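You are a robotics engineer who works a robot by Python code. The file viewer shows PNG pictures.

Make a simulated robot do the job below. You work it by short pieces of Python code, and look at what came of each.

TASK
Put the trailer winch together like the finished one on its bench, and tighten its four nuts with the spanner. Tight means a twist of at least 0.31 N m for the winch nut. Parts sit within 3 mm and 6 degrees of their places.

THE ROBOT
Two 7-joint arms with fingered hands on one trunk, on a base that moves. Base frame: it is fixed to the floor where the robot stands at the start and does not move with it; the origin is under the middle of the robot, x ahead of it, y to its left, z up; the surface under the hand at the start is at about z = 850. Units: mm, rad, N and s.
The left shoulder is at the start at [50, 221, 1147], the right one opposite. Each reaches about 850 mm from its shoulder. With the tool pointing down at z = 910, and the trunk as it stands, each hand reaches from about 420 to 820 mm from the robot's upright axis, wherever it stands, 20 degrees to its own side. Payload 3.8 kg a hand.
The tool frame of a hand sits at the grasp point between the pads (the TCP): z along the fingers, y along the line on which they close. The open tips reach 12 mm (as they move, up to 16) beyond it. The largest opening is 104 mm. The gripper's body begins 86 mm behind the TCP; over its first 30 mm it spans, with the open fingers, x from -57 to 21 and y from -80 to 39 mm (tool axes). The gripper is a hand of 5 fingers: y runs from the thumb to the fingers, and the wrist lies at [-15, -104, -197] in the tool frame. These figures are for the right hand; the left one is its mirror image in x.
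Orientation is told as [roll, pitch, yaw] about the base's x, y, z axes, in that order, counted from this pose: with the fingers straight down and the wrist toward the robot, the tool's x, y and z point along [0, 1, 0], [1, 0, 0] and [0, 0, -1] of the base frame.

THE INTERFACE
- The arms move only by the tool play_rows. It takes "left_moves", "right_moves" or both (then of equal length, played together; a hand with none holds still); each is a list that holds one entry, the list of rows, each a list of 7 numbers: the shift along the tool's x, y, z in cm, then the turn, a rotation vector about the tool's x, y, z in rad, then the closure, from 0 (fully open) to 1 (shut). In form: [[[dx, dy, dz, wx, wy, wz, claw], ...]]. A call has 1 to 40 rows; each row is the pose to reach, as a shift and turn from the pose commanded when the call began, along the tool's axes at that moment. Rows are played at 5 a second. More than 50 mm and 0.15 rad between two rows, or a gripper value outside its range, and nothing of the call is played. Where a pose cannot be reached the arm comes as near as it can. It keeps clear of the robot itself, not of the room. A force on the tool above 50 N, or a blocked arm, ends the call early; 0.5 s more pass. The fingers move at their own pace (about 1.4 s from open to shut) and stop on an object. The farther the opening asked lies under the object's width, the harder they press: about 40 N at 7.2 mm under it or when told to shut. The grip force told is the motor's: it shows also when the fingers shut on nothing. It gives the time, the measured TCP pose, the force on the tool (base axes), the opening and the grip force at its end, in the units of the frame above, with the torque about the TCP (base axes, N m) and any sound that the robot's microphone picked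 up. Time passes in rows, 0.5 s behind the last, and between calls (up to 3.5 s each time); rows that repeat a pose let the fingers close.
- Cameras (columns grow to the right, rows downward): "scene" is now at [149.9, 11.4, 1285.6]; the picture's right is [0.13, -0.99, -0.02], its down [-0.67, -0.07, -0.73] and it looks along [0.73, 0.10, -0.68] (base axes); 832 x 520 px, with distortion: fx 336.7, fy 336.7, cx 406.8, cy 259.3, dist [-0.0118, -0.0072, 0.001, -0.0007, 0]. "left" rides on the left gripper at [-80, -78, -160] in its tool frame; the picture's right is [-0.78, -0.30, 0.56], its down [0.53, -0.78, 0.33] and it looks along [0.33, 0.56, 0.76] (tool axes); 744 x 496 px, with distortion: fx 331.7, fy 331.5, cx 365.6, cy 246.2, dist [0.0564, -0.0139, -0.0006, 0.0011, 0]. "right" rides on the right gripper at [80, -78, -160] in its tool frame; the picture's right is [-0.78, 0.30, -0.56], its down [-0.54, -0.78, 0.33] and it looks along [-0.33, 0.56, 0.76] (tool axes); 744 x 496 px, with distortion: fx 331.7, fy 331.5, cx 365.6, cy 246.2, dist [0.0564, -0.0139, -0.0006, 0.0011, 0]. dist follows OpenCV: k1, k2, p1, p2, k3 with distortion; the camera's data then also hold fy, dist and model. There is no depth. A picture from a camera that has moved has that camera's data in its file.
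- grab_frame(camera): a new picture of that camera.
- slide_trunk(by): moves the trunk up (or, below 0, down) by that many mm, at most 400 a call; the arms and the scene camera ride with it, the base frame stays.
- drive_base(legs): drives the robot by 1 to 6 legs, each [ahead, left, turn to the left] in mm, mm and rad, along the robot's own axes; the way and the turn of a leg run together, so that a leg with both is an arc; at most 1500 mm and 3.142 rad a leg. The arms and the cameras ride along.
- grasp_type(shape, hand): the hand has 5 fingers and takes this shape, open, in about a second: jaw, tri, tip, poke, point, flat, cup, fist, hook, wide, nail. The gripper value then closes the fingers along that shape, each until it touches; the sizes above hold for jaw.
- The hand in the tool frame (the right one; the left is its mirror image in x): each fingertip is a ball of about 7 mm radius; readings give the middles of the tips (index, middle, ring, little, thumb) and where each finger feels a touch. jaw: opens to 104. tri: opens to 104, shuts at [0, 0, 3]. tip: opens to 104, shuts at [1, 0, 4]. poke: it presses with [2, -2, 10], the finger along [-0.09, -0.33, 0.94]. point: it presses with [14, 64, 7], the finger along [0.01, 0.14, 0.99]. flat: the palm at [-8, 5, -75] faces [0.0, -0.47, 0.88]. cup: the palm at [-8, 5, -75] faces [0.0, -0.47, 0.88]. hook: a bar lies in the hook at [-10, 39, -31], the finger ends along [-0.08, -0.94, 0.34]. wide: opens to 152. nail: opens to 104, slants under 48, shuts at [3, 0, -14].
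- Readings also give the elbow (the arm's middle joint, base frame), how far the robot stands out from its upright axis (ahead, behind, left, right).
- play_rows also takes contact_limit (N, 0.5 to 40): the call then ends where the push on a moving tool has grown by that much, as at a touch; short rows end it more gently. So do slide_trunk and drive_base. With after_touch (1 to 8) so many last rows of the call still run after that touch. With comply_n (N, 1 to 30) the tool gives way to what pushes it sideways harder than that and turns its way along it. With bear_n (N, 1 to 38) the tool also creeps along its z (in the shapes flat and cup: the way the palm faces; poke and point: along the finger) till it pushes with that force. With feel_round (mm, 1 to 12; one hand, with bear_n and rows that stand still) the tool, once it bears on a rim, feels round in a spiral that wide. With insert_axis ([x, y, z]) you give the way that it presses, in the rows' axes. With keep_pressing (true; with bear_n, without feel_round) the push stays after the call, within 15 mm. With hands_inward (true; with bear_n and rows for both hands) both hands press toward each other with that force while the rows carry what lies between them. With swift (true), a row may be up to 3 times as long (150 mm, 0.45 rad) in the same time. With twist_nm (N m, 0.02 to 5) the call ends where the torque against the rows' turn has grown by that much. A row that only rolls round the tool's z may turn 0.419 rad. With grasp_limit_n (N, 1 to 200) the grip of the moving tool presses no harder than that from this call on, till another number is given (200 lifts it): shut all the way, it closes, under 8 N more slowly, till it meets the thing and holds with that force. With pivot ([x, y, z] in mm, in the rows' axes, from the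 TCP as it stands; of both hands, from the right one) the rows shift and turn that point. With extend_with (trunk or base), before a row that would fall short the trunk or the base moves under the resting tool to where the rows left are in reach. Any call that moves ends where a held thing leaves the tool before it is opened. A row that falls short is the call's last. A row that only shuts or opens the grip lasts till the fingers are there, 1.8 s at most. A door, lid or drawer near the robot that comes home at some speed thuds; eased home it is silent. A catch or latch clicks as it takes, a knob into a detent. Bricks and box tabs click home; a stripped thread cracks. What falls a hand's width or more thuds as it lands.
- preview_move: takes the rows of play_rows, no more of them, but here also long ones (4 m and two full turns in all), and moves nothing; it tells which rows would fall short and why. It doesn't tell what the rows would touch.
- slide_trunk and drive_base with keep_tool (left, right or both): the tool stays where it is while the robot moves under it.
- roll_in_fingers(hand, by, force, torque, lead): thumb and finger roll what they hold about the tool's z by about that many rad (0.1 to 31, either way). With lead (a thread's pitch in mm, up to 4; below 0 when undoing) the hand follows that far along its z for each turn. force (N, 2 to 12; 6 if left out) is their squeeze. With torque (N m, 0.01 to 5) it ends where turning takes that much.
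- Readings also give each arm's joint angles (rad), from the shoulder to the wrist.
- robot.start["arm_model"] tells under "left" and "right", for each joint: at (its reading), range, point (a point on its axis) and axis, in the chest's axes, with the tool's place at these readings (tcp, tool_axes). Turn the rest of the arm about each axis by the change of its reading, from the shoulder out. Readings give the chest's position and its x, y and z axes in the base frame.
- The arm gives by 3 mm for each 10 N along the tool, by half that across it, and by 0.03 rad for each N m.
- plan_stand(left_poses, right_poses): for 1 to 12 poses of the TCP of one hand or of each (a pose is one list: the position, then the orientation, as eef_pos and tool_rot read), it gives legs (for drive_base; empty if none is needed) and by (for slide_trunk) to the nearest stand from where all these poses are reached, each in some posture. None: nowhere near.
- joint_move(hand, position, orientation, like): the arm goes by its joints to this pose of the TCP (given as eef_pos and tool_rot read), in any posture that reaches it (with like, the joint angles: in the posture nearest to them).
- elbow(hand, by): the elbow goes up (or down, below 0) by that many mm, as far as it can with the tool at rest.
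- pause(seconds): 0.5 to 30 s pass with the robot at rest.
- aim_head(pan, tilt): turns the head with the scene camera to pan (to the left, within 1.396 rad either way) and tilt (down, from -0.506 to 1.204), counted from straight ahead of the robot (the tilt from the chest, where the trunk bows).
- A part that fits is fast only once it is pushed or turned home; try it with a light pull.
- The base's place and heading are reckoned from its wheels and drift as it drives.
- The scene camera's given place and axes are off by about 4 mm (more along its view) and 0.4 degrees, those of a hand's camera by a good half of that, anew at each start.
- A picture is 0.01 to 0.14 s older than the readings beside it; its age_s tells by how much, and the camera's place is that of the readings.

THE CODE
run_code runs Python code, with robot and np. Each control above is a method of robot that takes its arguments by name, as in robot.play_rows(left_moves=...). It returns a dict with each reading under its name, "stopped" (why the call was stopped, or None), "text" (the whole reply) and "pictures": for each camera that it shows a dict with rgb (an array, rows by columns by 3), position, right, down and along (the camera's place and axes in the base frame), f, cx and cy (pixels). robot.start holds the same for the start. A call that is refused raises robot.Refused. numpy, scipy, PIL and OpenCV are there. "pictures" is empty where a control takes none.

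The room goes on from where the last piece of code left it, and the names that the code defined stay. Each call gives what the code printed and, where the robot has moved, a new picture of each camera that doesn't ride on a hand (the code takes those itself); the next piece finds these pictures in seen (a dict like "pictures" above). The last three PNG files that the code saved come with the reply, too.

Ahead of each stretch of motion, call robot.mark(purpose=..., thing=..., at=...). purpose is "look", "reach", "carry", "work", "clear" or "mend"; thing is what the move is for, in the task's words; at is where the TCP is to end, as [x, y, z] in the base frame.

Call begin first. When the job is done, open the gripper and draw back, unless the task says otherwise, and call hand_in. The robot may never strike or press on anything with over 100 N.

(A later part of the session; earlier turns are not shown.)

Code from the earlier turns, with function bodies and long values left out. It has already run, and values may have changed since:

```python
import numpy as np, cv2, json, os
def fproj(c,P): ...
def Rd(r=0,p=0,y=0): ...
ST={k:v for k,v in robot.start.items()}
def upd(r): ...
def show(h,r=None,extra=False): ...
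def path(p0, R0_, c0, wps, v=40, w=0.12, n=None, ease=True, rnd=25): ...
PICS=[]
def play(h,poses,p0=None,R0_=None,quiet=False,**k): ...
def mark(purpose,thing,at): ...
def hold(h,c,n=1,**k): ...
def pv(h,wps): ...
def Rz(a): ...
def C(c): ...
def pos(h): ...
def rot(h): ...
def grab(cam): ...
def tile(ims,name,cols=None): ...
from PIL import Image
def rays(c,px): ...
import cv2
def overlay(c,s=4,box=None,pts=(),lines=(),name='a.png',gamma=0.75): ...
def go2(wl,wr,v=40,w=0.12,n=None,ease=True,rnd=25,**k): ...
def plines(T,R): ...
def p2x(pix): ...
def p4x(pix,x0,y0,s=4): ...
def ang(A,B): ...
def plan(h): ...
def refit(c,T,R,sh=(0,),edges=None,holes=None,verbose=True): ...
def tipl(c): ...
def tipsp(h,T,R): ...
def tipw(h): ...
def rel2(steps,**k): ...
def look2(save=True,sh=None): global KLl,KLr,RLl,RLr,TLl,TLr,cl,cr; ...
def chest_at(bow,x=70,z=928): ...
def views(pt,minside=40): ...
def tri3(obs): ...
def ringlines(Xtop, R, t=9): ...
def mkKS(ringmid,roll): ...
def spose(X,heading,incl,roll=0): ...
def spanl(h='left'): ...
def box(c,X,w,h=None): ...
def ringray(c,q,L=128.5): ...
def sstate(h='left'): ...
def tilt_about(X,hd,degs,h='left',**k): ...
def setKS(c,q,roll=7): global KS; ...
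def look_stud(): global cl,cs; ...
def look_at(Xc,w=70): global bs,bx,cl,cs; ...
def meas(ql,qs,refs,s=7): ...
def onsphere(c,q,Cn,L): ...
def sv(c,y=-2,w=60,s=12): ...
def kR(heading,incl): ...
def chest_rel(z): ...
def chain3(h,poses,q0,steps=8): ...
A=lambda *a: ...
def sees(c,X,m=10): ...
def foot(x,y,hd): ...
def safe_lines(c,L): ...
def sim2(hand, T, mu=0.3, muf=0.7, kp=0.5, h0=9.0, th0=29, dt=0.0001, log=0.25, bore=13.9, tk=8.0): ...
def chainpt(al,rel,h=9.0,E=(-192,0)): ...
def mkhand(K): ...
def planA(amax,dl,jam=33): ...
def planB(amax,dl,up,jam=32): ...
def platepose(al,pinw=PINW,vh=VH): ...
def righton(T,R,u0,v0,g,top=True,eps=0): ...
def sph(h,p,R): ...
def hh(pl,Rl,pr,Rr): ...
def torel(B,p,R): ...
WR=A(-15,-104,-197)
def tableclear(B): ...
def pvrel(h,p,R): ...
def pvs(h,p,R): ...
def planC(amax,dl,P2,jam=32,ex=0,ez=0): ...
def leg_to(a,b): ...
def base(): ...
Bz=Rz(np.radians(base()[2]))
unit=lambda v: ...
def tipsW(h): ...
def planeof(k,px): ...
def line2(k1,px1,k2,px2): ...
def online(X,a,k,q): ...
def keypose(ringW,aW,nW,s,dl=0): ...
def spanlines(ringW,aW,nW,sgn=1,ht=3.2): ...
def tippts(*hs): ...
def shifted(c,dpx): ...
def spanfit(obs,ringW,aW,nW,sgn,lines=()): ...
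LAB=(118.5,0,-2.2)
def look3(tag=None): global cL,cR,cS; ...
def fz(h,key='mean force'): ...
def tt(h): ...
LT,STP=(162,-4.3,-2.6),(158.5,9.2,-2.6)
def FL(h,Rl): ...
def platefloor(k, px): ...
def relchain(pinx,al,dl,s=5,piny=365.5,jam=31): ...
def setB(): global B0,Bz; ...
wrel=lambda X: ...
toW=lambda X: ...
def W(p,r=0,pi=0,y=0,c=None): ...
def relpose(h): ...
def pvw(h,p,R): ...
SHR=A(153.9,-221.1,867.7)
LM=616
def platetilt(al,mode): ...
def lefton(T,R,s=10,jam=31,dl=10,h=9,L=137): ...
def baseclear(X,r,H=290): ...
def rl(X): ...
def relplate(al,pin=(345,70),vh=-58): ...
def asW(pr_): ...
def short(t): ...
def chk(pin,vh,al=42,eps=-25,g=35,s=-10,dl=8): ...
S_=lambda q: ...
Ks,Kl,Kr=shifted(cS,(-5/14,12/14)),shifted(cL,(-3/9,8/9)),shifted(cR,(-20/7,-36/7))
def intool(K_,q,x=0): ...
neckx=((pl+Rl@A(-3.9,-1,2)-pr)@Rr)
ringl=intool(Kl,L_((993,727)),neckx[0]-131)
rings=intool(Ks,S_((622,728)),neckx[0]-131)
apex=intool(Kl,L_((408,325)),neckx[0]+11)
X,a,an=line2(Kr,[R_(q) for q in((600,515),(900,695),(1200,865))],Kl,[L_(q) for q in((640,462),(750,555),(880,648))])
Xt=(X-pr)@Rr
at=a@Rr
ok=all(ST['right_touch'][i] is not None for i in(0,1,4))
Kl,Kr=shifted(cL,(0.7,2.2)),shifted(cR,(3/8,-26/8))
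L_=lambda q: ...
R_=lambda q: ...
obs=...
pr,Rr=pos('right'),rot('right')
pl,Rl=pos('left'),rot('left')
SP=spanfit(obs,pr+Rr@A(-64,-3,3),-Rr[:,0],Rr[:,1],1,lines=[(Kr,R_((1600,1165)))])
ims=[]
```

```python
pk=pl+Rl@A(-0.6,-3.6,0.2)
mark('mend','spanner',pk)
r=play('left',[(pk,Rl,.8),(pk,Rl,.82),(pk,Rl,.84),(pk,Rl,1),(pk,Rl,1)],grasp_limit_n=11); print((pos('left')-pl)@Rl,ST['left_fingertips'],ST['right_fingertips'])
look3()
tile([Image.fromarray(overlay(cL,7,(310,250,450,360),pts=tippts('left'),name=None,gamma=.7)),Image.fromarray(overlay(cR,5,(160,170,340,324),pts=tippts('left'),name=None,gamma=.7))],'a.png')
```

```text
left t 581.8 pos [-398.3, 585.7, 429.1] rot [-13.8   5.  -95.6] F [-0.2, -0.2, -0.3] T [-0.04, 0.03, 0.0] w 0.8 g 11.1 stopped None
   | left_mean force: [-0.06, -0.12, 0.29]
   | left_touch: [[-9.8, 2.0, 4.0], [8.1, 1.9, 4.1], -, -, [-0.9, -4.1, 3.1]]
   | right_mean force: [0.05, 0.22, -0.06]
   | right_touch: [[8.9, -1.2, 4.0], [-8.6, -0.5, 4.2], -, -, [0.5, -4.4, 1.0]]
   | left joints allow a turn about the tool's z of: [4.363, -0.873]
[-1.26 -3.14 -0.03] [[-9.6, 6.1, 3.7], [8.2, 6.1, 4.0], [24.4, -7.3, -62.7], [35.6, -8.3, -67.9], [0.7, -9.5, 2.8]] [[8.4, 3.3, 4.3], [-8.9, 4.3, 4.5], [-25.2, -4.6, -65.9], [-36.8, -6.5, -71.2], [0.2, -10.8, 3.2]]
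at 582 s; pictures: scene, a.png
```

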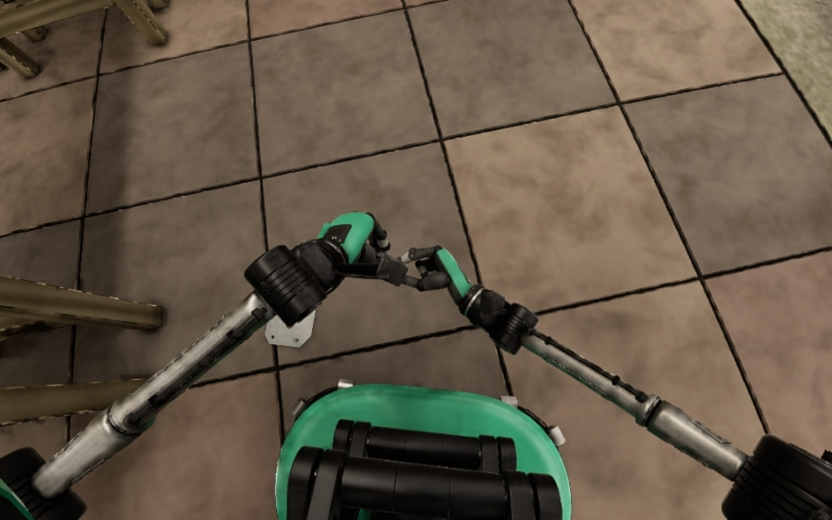

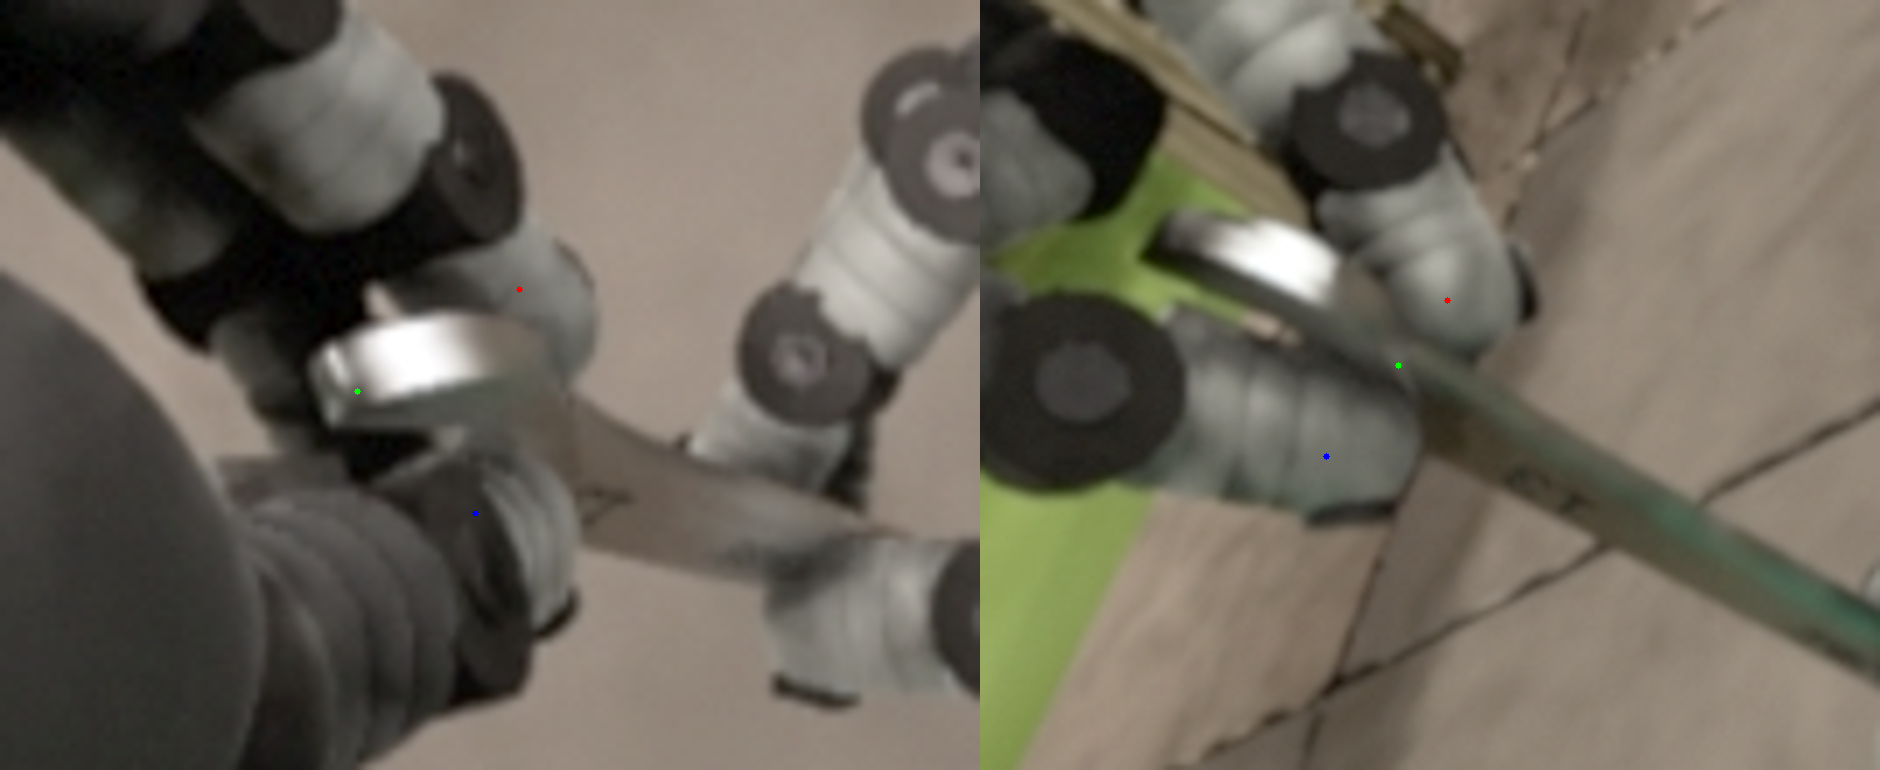

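```python
k566=[k for k in PICS if k['cam']=='left' and abs(k['left_p'][2]-552.8)<1][-1]
Tq,Rq=platefloor(C(k566),p2x([(1100,788),(1197,782),(1036,855),(1005,738),(1281,838)]))
PINW=Tq+Rq@A(31,-112,0); VH=np.arctan2(Rq[1,1],Rq[0,1])
hd=np.degrees(VH)+56; Bt=A(*(PINW-Rz(np.radians(hd))@A(400,60,0))[:2],hd); print(Bt,leg_to(base(),Bt))
mark('mend','top plate',A(*Bt[:2],0)+Rz(np.radians(hd))@wrel(pos('left')))
r=upd(robot.drive_base(legs=[leg_to(base(),Bt)])); setB(); show('left',r); print(base(),relpose('left'),relpose('right'),wrel(PINW))
look3()
T,R=platepose(0,PINW,VH)
overlay(cS,2,lines=plines(T,R),name='a.png'); overlay(cL,2,lines=safe_lines(cL,plines(T,R)),name='b.png'); overlay(cR,2,lines=safe_lines(cR,plines(T,R)),name='c.png')
```

```text
res 0.9 scale 1.003 pin rel [300.1 365.    4. ] v rel -0.7578149300445602
[-438.29  913.18  -43.71] [112.83848337147512, -56.555519373443616, 0.9641580154667775]
left t 584.5 pos [-58.9, 675.8, 427.4] rot [-13.8   5.  -40.6] F [1.3, -0.6, 0.3] T [0.01, -0.02, 0.01] w 1.4 g 10.9 stopped None
   | left_touch: [[-9.3, 1.8, 4.1], [7.7, 1.6, 3.3], -, -, [0.6, -3.9, 2.4]]
   | right_touch: [[8.9, -0.8, 3.2], [-9.8, -0.1, 3.5], -, -, [0.3, -4.0, 1.4]]
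[-434.    914.8   -43.83] (array([436.1,  87.4, 427.4]), array([-13.8,   5. ,   3.2])) (array([435.8,  68.9, 353.7]), array([76.1,  4.8,  3. ])) [397.9   56.73   4.  ]
at 585 s; pictures: scene, a.png, b.png, c.png
```

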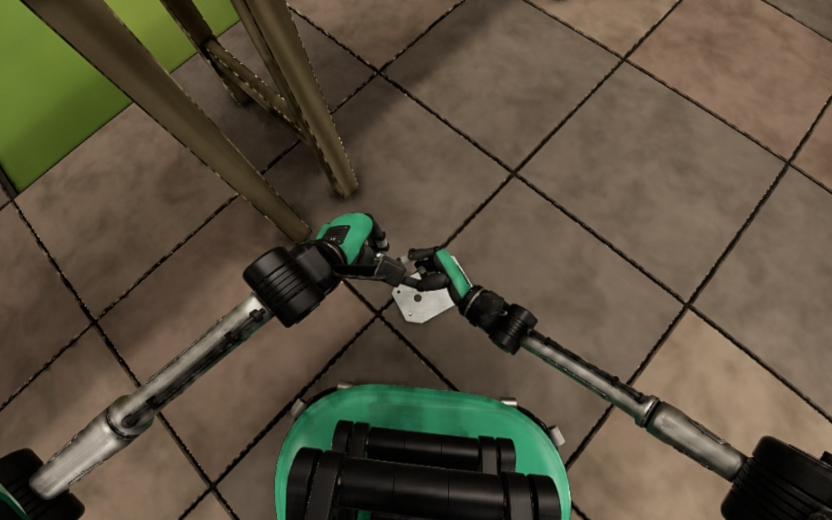

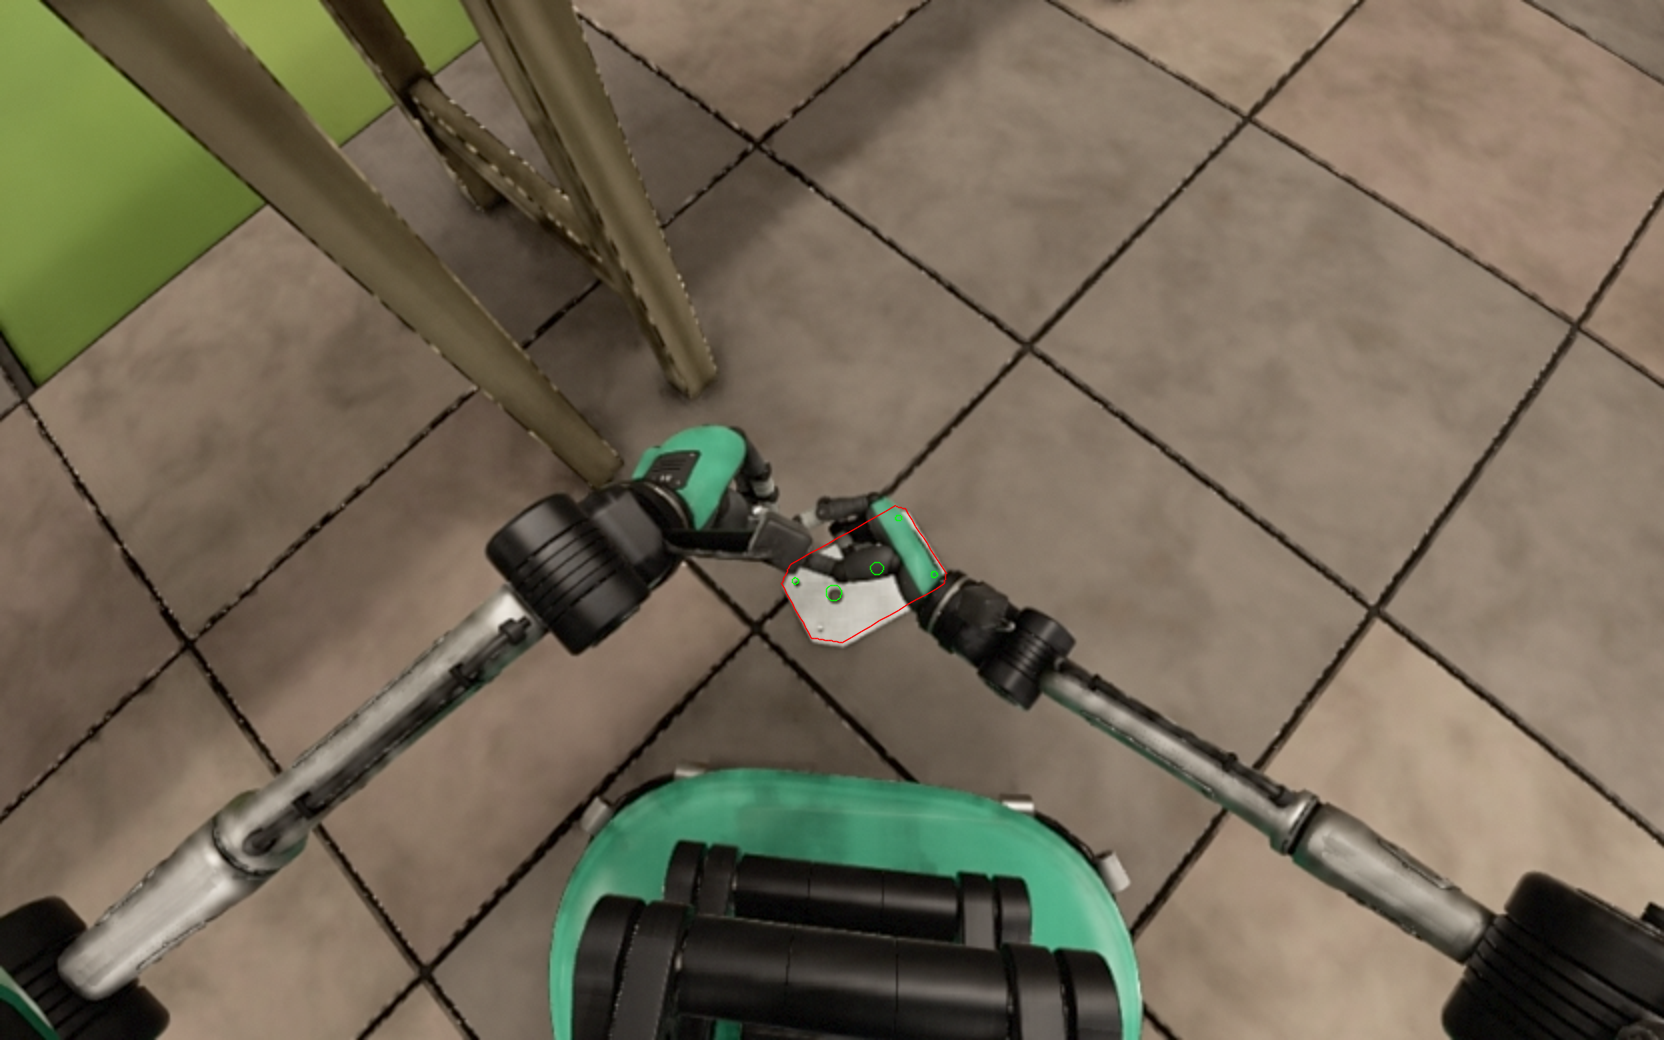

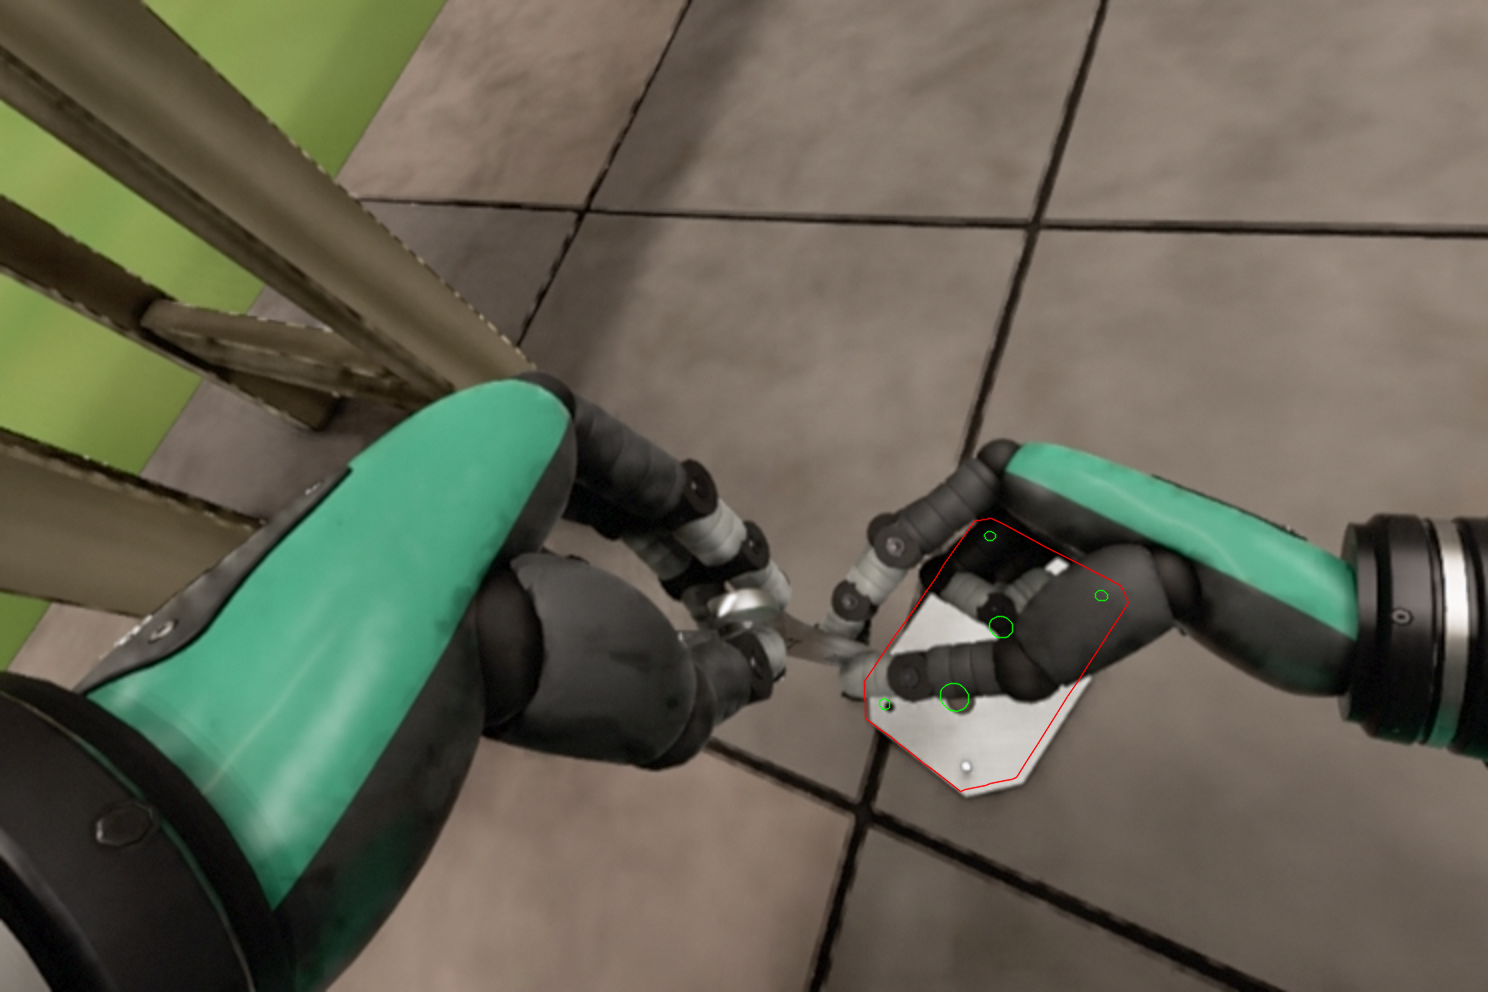

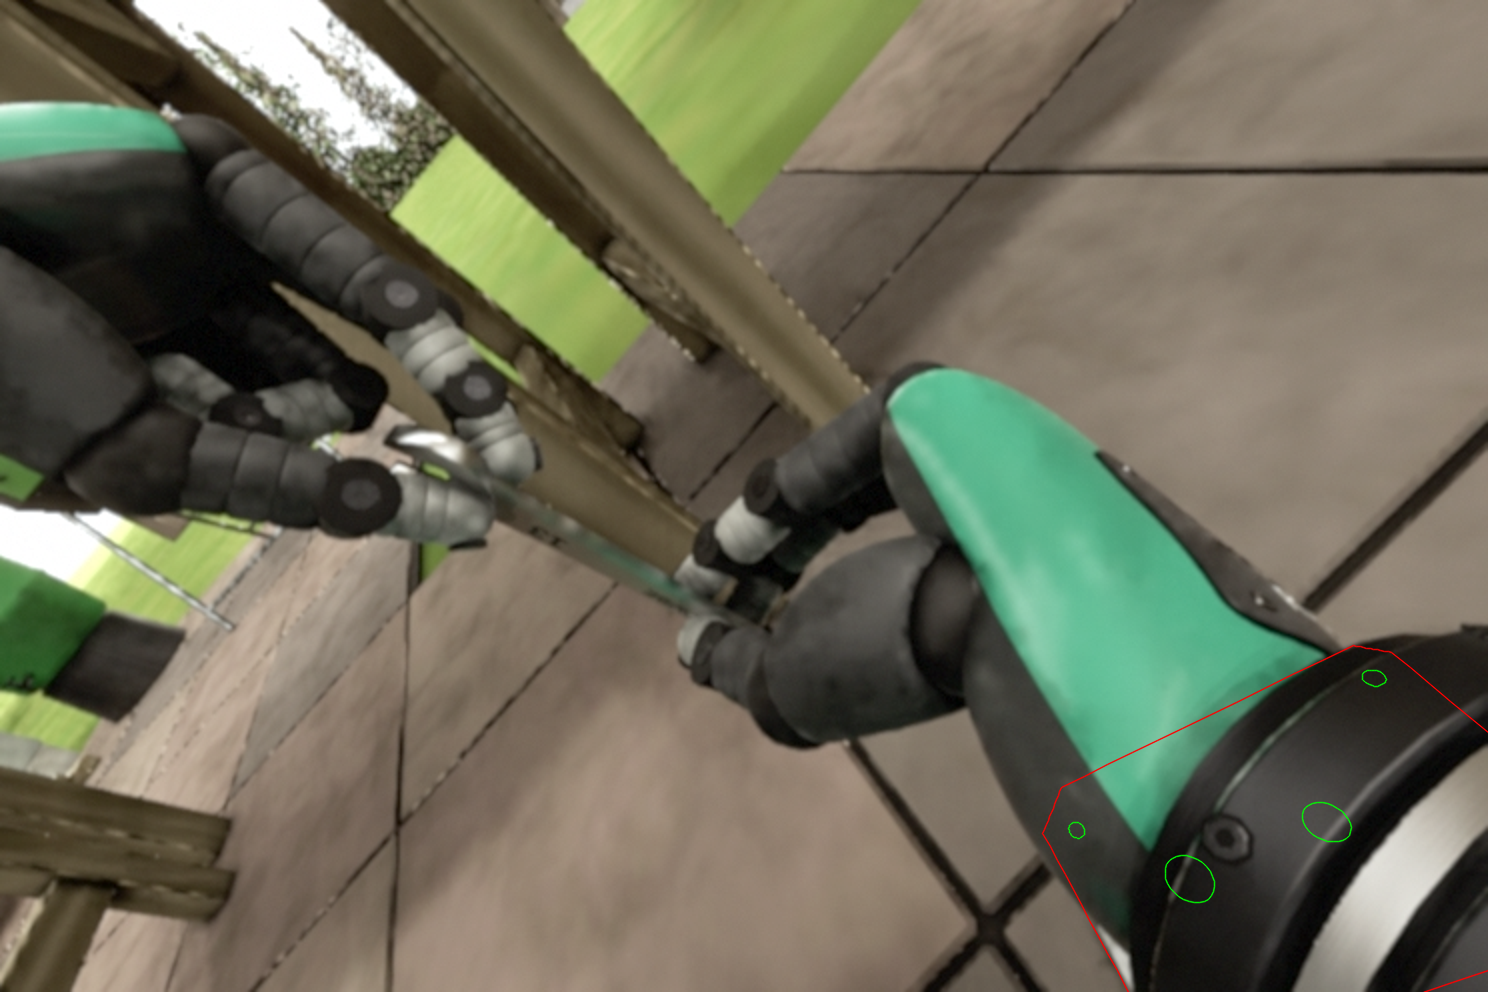

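```python
PINR=A(394.5,55,4); VHR=np.degrees(VH)-base()[2]; print(VHR)
HS=VHR-10
def camsee(h,p,R,X):
    sg=1 if h=='right' else -1
    o=p+R@A(80*sg,-78,-160); ax=np.array([[-.78,.30*sg,-.56*sg],[-.54*sg,-.78,.33],[-.33*sg,.56,.76]])
    d=ax@(R.T@(X-o)); return (365.6+331.7*d[0]/d[2],246+331.5*d[1]/d[2]),np.linalg.norm(X-o),o
out=[]
for yw in(60,80,100,120):
  for ro in(-20,0,20,35):
    for pi_ in(-10,5,20):
      for p in((400,-70,170),(430,-60,170),(420,-40,200),(460,-40,170)):
        R=Rd(ro,pi_,yw); q,d,o=camsee('right',A(*p),R,PINR+A(0,0,12))
        if 40<q[0]<320 and 60<q[1]<440 and baseclear(*sph('right',A(*p),R))>50 and LM-np.linalg.norm(A(*p)+R@WR-SHR)>15:
            v=unit(PINR-o); hs=A(np.cos(np.radians(HS)),np.sin(np.radians(HS)),0)
            out.append((round(d),round(abs(v@hs),2),round(-v[2],2),p,(ro,pi_,yw),np.round(q)))
for k in sorted(out,key=lambda k:k[0]+150*k[1]+100*k[2])[:10]: print(k)
```

```text
-55.876354821629704
(308, np.float64(0.08), np.float64(0.96), (460, -40, 170), (-20, 20, 60), array([200., 132.]))
(301, np.float64(0.21), np.float64(0.88), (460, -40, 170), (-20, -10, 60), array([117., 209.]))
(307, np.float64(0.15), np.float64(0.93), (460, -40, 170), (-20, 5, 60), array([160., 169.]))
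(320, np.float64(0.1), np.float64(0.93), (430, -60, 170), (-20, 20, 60), array([243., 122.]))
(321, np.float64(0.2), np.float64(0.93), (460, -40, 170), (-20, 20, 80), array([249., 129.]))
(347, np.float64(0.03), np.float64(0.94), (420, -40, 200), (-20, 20, 60), array([237., 152.]))
(324, np.float64(0.29), np.float64(0.88), (460, -40, 170), (-20, 5, 80), array([209., 164.]))
(335, np.float64(0.21), np.float64(0.89), (430, -60, 170), (-20, 20, 80), array([288., 134.]))
(321, np.float64(0.37), np.float64(0.83), (460, -40, 170), (-20, -10, 80), array([169., 202.]))
(339, np.float64(0.17), np.float64(0.98), (460, -40, 170), (0, 20, 60), array([230., 186.]))
at 585 s; pictures: none, as the robot has not moved
```

```python
LS=139.5
def keyR(hd,inc): return kR(hd,inc)
def handfor(ring,hd,inc,dl=0):
    R=kR(hd,inc+dl); a=kR(hd,inc)[:,2]; return ring-a*LS-R@A(0,-1.3,3),R
pI,RI=handfor(PINR+A(0,0,19+28),HS,38)
pr,Rr=pos('right'),rot('right')
RW=(A(460,-45,175),Rd(-18,-5,62))
wl=[(toW((425,150,390)),Bz@Rd(-6,8,55),1),(toW((380,190,270)),Bz@Rd(0,28,105),1),(toW(pI),Bz@RI,1)]
wr=[(toW((445,-70,300)),Bz@Rd(35,0,25),.6),(toW(RW[0]),Bz@RW[1],.6)]
a_=path(pos('left'),rot('left'),1,wl,n=26); b_=path(pr-Rr[:,2]*45,Rr,.65,wr,n=26)
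print(pI.round(),min(hh(x[0],x[1],y[0],y[1]) for x,y in zip(a_,b_)),[round(hh(*lefton(*relplate(al,PINR[:2],VHR),s=-10,dl=8),*RW)) for al in(0,15,30,42)])
print(short(pv('left',[w[:2] for w in wl])),short(pv('right',[(pr-Rr[:,2]*45,Rr)]+[w[:2] for w in wr])))
mark('mend','top plate',wl[-1][0])
r=play('right',path(pr,Rr,1,[(pr,Rr,.8),(pr-Rr[:,2]*6,Rr,.72),(pr-Rr[:,2]*45,Rr,.65)],n=6,rnd=2)); print(tt('left'),ST['left_fingertips'])
if all(ST['left_touch'][i] is not None for i in(0,1,4)):
    r=go2(wl,wr,n=28); print(tt('left'),ST['left_fingertips'],relpose('left'),relpose('right'))
look3()
overlay(cL,2,name='a.png'); overlay(cR,2,name='b.png')
```

```text
[348. 158. 138.] 64.50123252993141 [195, 135, 76, 39]
every row is in reach every row is in reach
right t 586.8 pos [-102.6, 628.9, 362.5] rot [ 76.1   5.  -40.8] F [-0.5, 0.4, -0.3] T [0.01, 0.04, 0.01] w 37.0 g 0.1 stopped None
   | left_touch: [[-9.1, 2.0, 3.4], [8.1, 2.3, 3.9], -, -, [-0.1, -4.2, 3.1]]
   | right joints allow a turn about the tool's z of: [3.316, -1.222]
[-9.1, 2.0, 3.4] [8.1, 2.3, 3.9] [-0.1, -4.2, 3.1] [[-9.6, 6.1, 3.7], [9.1, 6.3, 3.7], [25.9, -5.5, -65.0], [37.1, -5.9, -70.6], [-0.1, -8.5, 2.5]]
left t 593.5 pos [-74.6, 788.2, 136.9] rot [ 0.5 51.8 70.5] F [0.9, 0.1, 0.2] T [0.02, 0.02, 0.03] w 0.5 g 11.3 stopped None
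   | left_touch: [[-8.4, 2.2, 4.1], [9.2, 1.7, 5.0], -, -, [0.4, -4.0, 2.0]]
   | left joints allow a turn about the tool's z of: [0.873, -1.222]
   | right joints allow a turn about the tool's z of: [0.873, -1.92]
right t 593.5 pos [-131.5, 563.3, 174.6] rot [-17.7  -4.9  18.2] F [-0.2, -0.5, -0.2] T [0.01, 0.0, 0.01] w 40.7 g 0.1 stopped None
   | left_touch: [[-8.4, 2.2, 4.1], [9.2, 1.7, 5.0], -, -, [0.4, -4.0, 2.0]]
   | left joints allow a turn about the tool's z of: [0.873, -1.222]
   | right joints allow a turn about the tool's z of: [0.873, -1.92]
[-8.4, 2.2, 4.1] [9.2, 1.7, 5.0] [0.4, -4.0, 2.0] [[-9.6, 6.1, 3.7], [9.1, 6.3, 3.7], [24.9, -4.2, -66.7], [37.1, -5.9, -70.6], [-0.5, -9.6, 2.7]] (array([346.9, 157.6, 136.9]), array([  0.5,  51.8, 114.4])) (array([461.6, -44.1, 174.6]), array([-17.7,  -4.9,  62.1]))
at 594 s; pictures: scene, a.png, b.png
```

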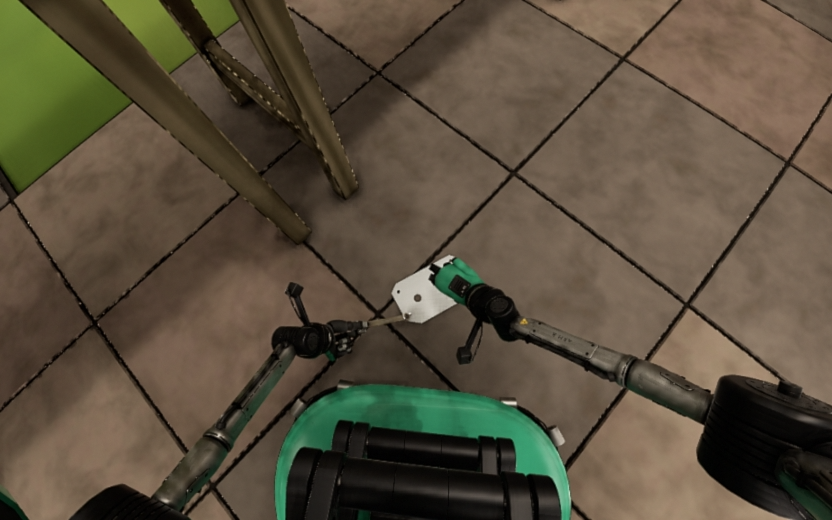

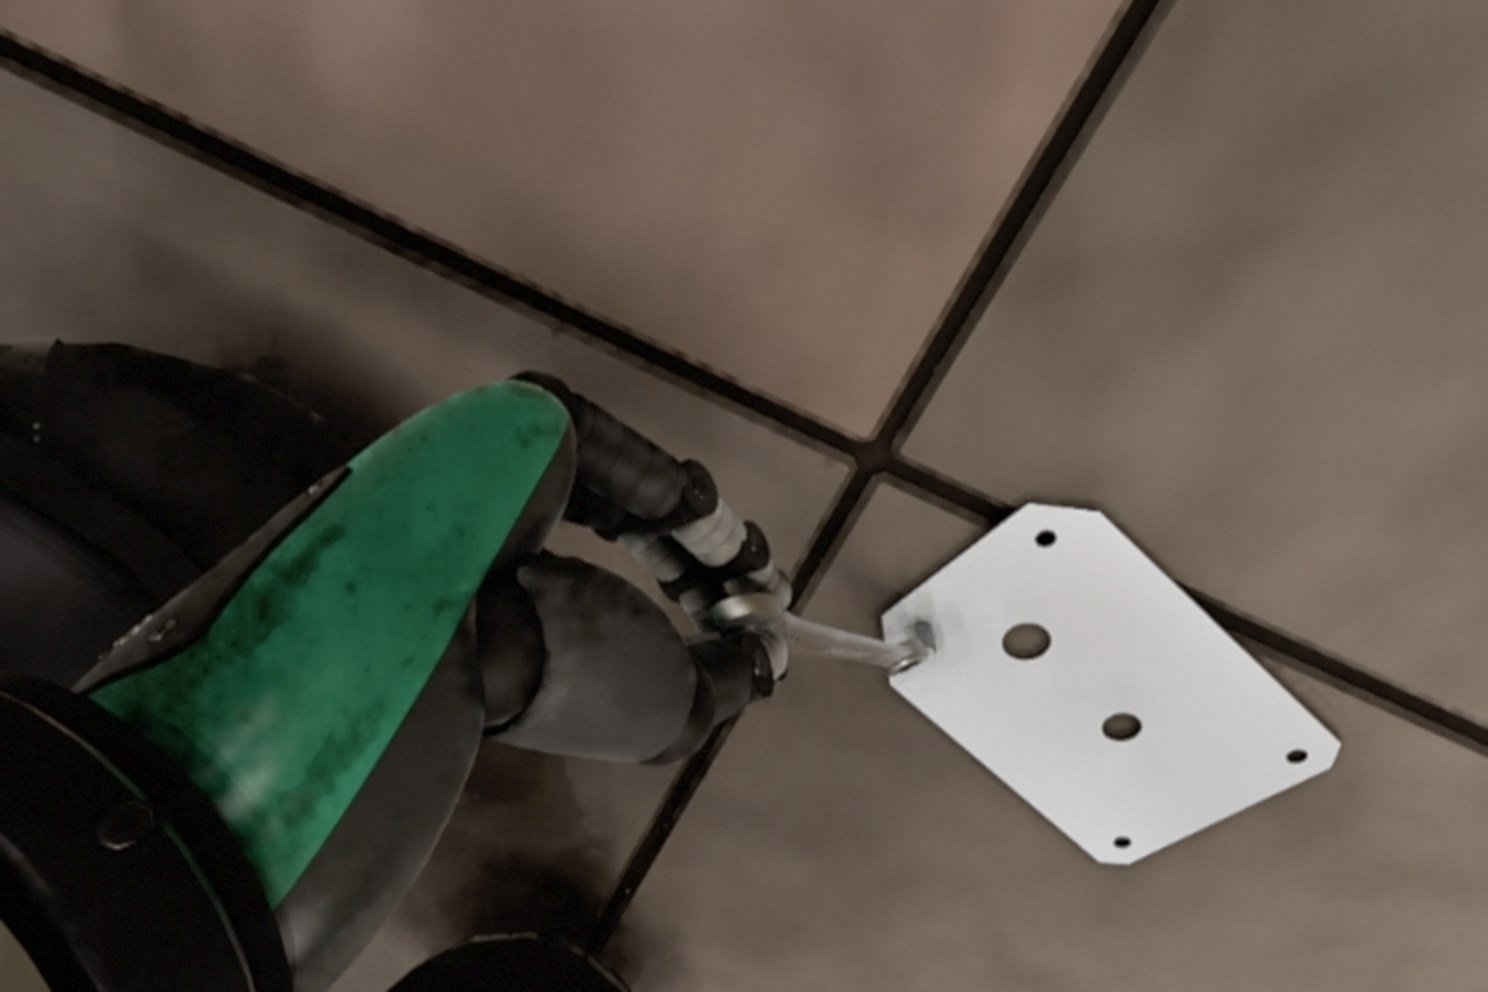

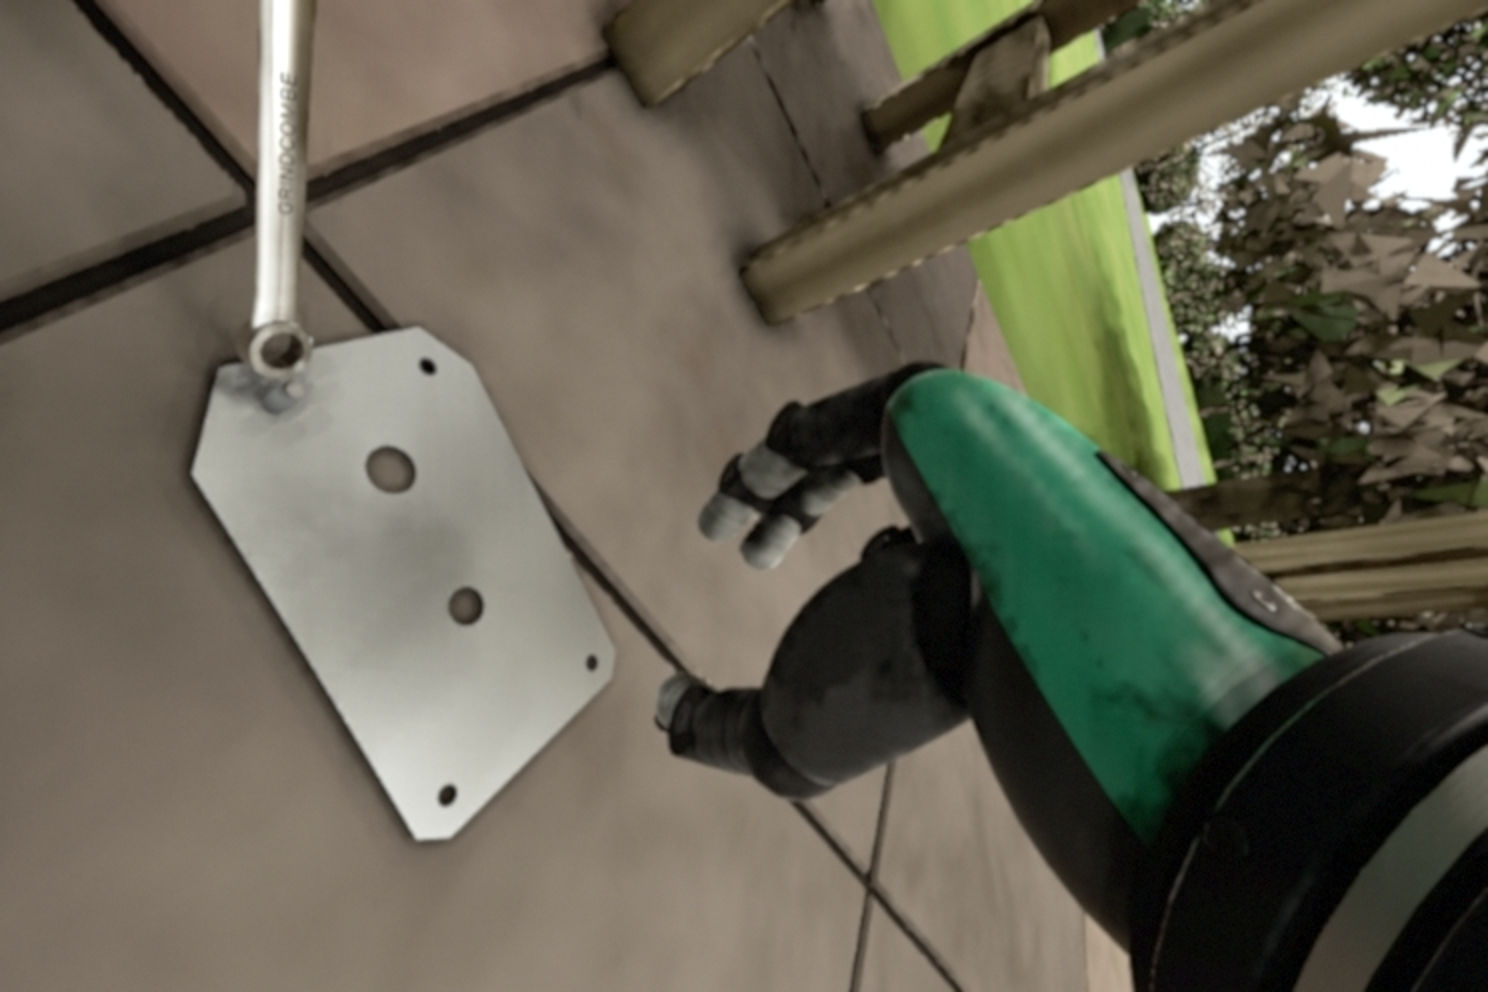

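```python
import inspect
look3()
print(relpose('left'),relpose('right'),tt('left'),ST['left_wrist_force'],ST['left_gripper_width'])
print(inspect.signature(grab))
overlay(C(cL),2,None,name='l.png');overlay(C(cR),2,None,name='r.png');overlay(C(cS),2,None,name='s.png')
```

```text
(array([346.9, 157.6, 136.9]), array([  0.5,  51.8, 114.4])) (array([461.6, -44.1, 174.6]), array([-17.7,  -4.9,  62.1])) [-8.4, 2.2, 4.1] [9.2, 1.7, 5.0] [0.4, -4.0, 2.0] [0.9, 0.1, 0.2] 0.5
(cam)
at 594 s; pictures: l.png, r.png, s.png
```

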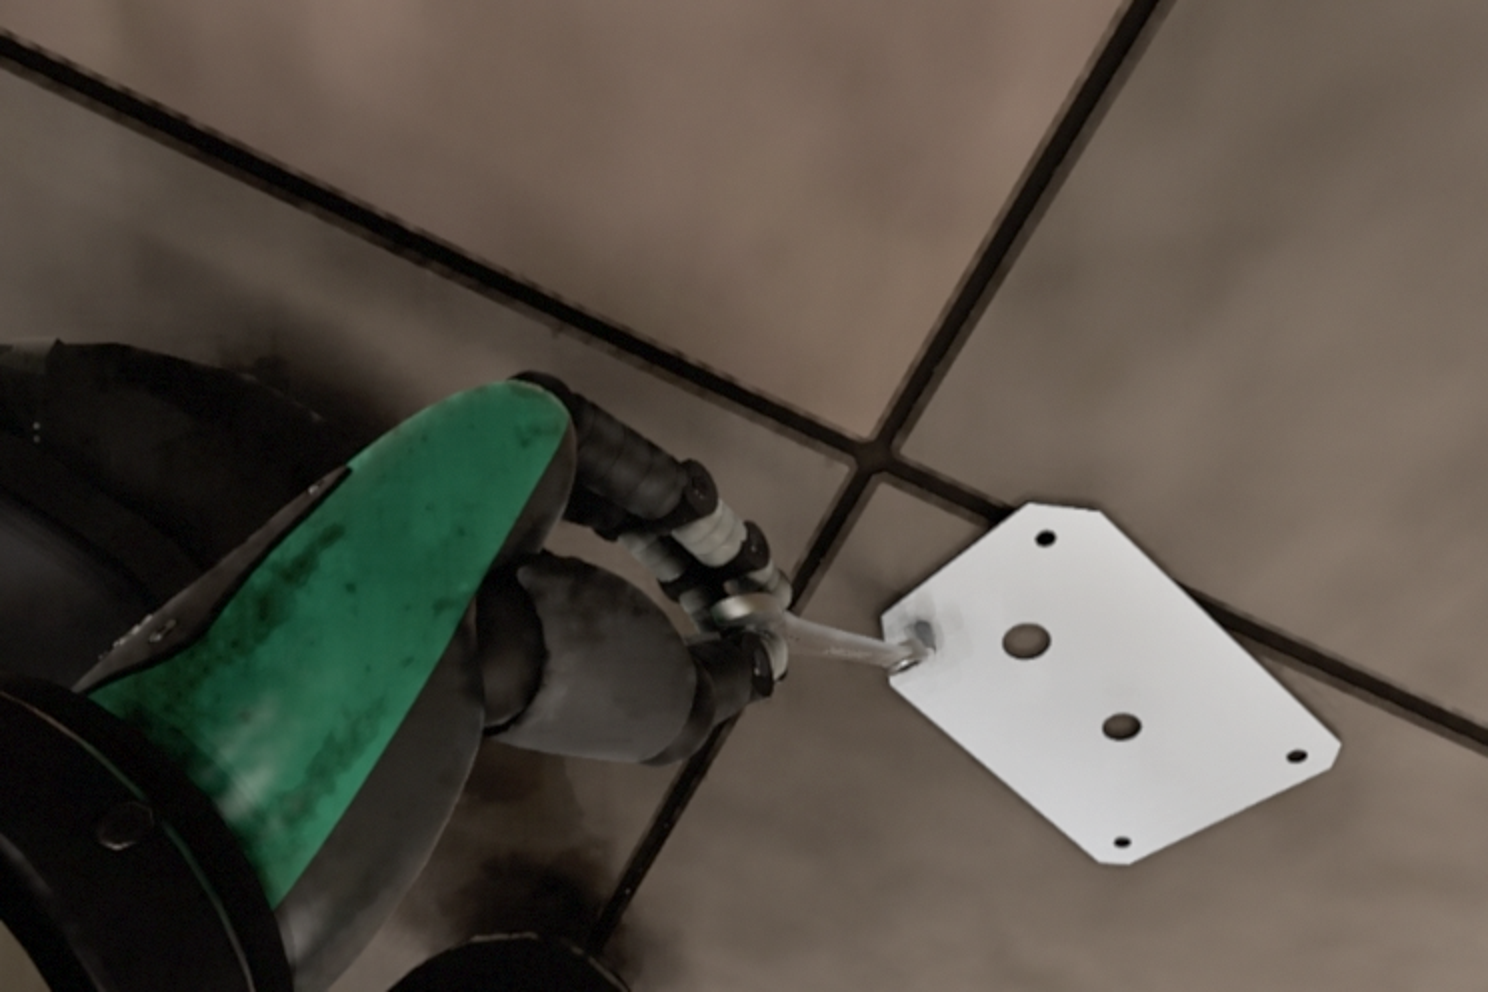

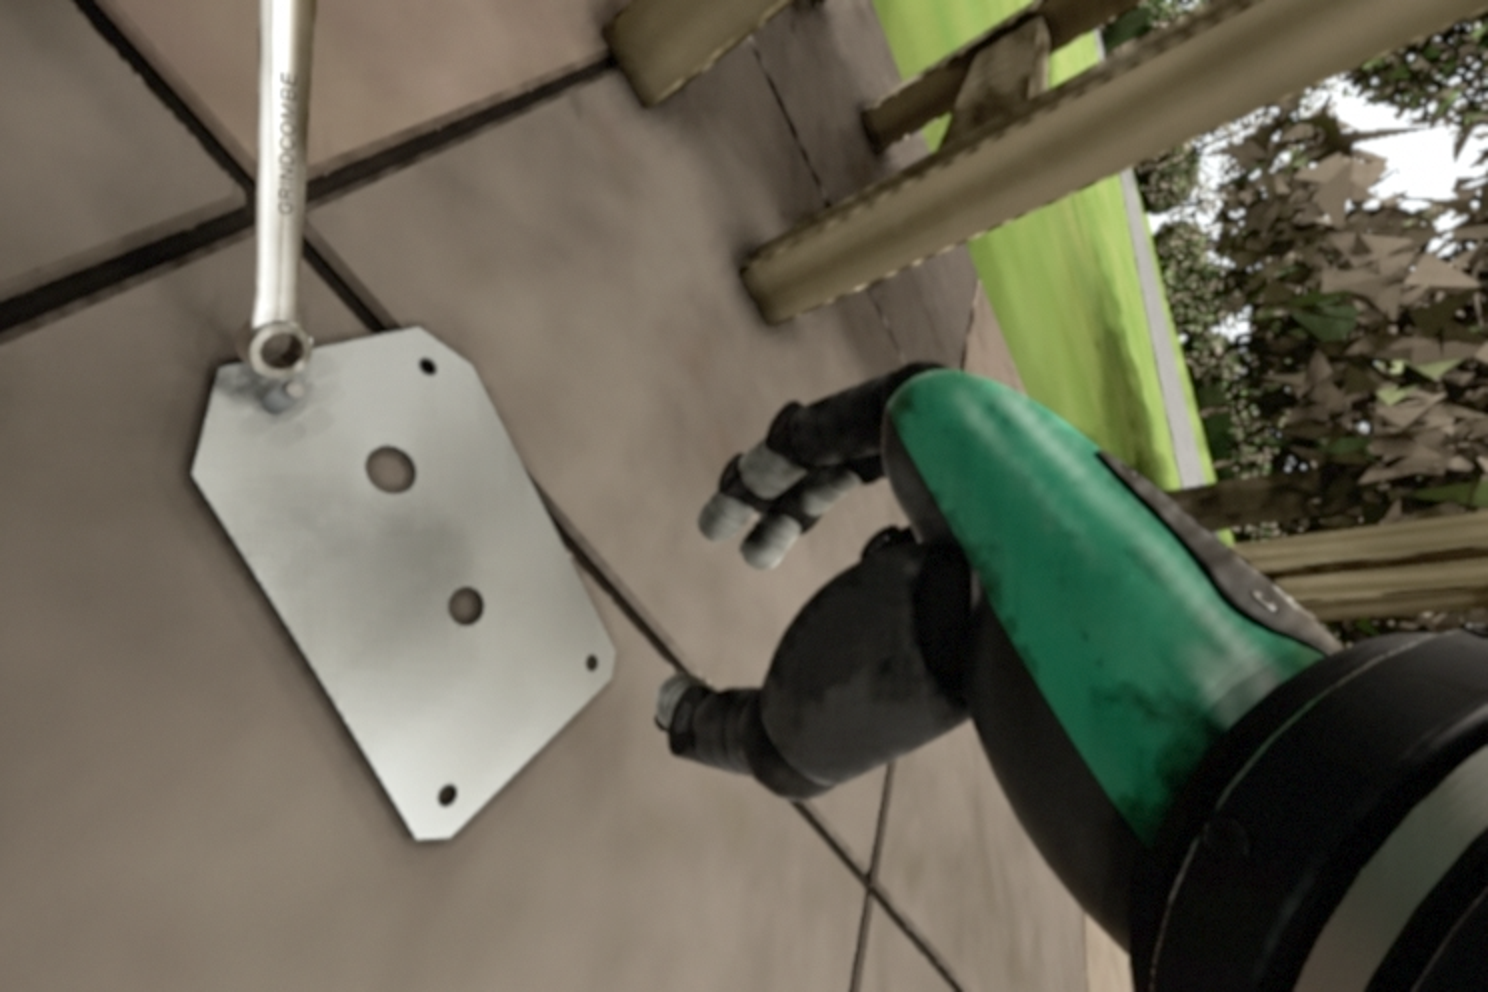

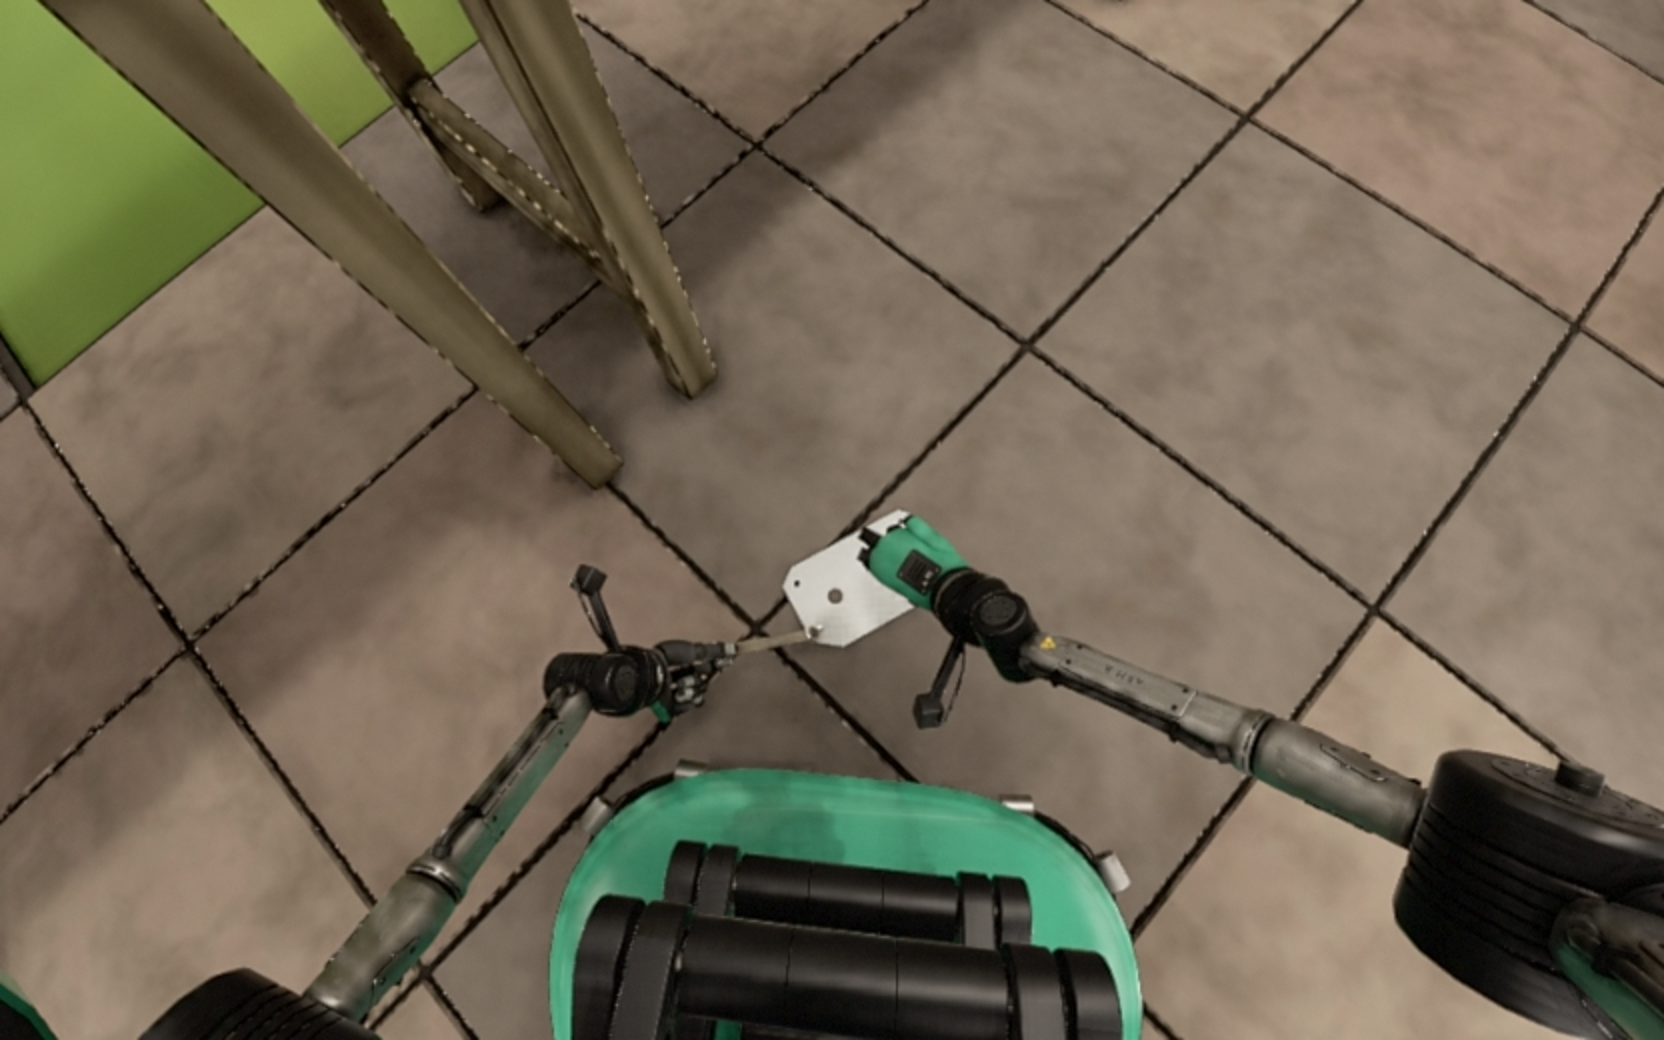

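```python
overlay(C(cL),12,(420,295,490,355),name='l.png',gamma=1.0);overlay(C(cR),12,(105,150,175,215),name='r.png',gamma=1.0);overlay(C(cS),12,(380,295,440,335),name='s.png',gamma=1.0)
TL,RL=platefloor(C(cL),p2x([(1121,727),(1026,641),(1297,756),(1122,842),(1046,538)]))
TR,RR=platefloor(C(cR),p2x([(466,606),(391,469),(592,663),(447,795),(428,366)]))
```

```text
res 0.6 scale 1.006 pin rel [399.1  51.9   4. ] v rel -56.31623722943408
res 0.4 scale 1.002 pin rel [396.5  54.3   4. ] v rel -56.38314337035905
at 594 s; pictures: l.png, r.png, s.png
```

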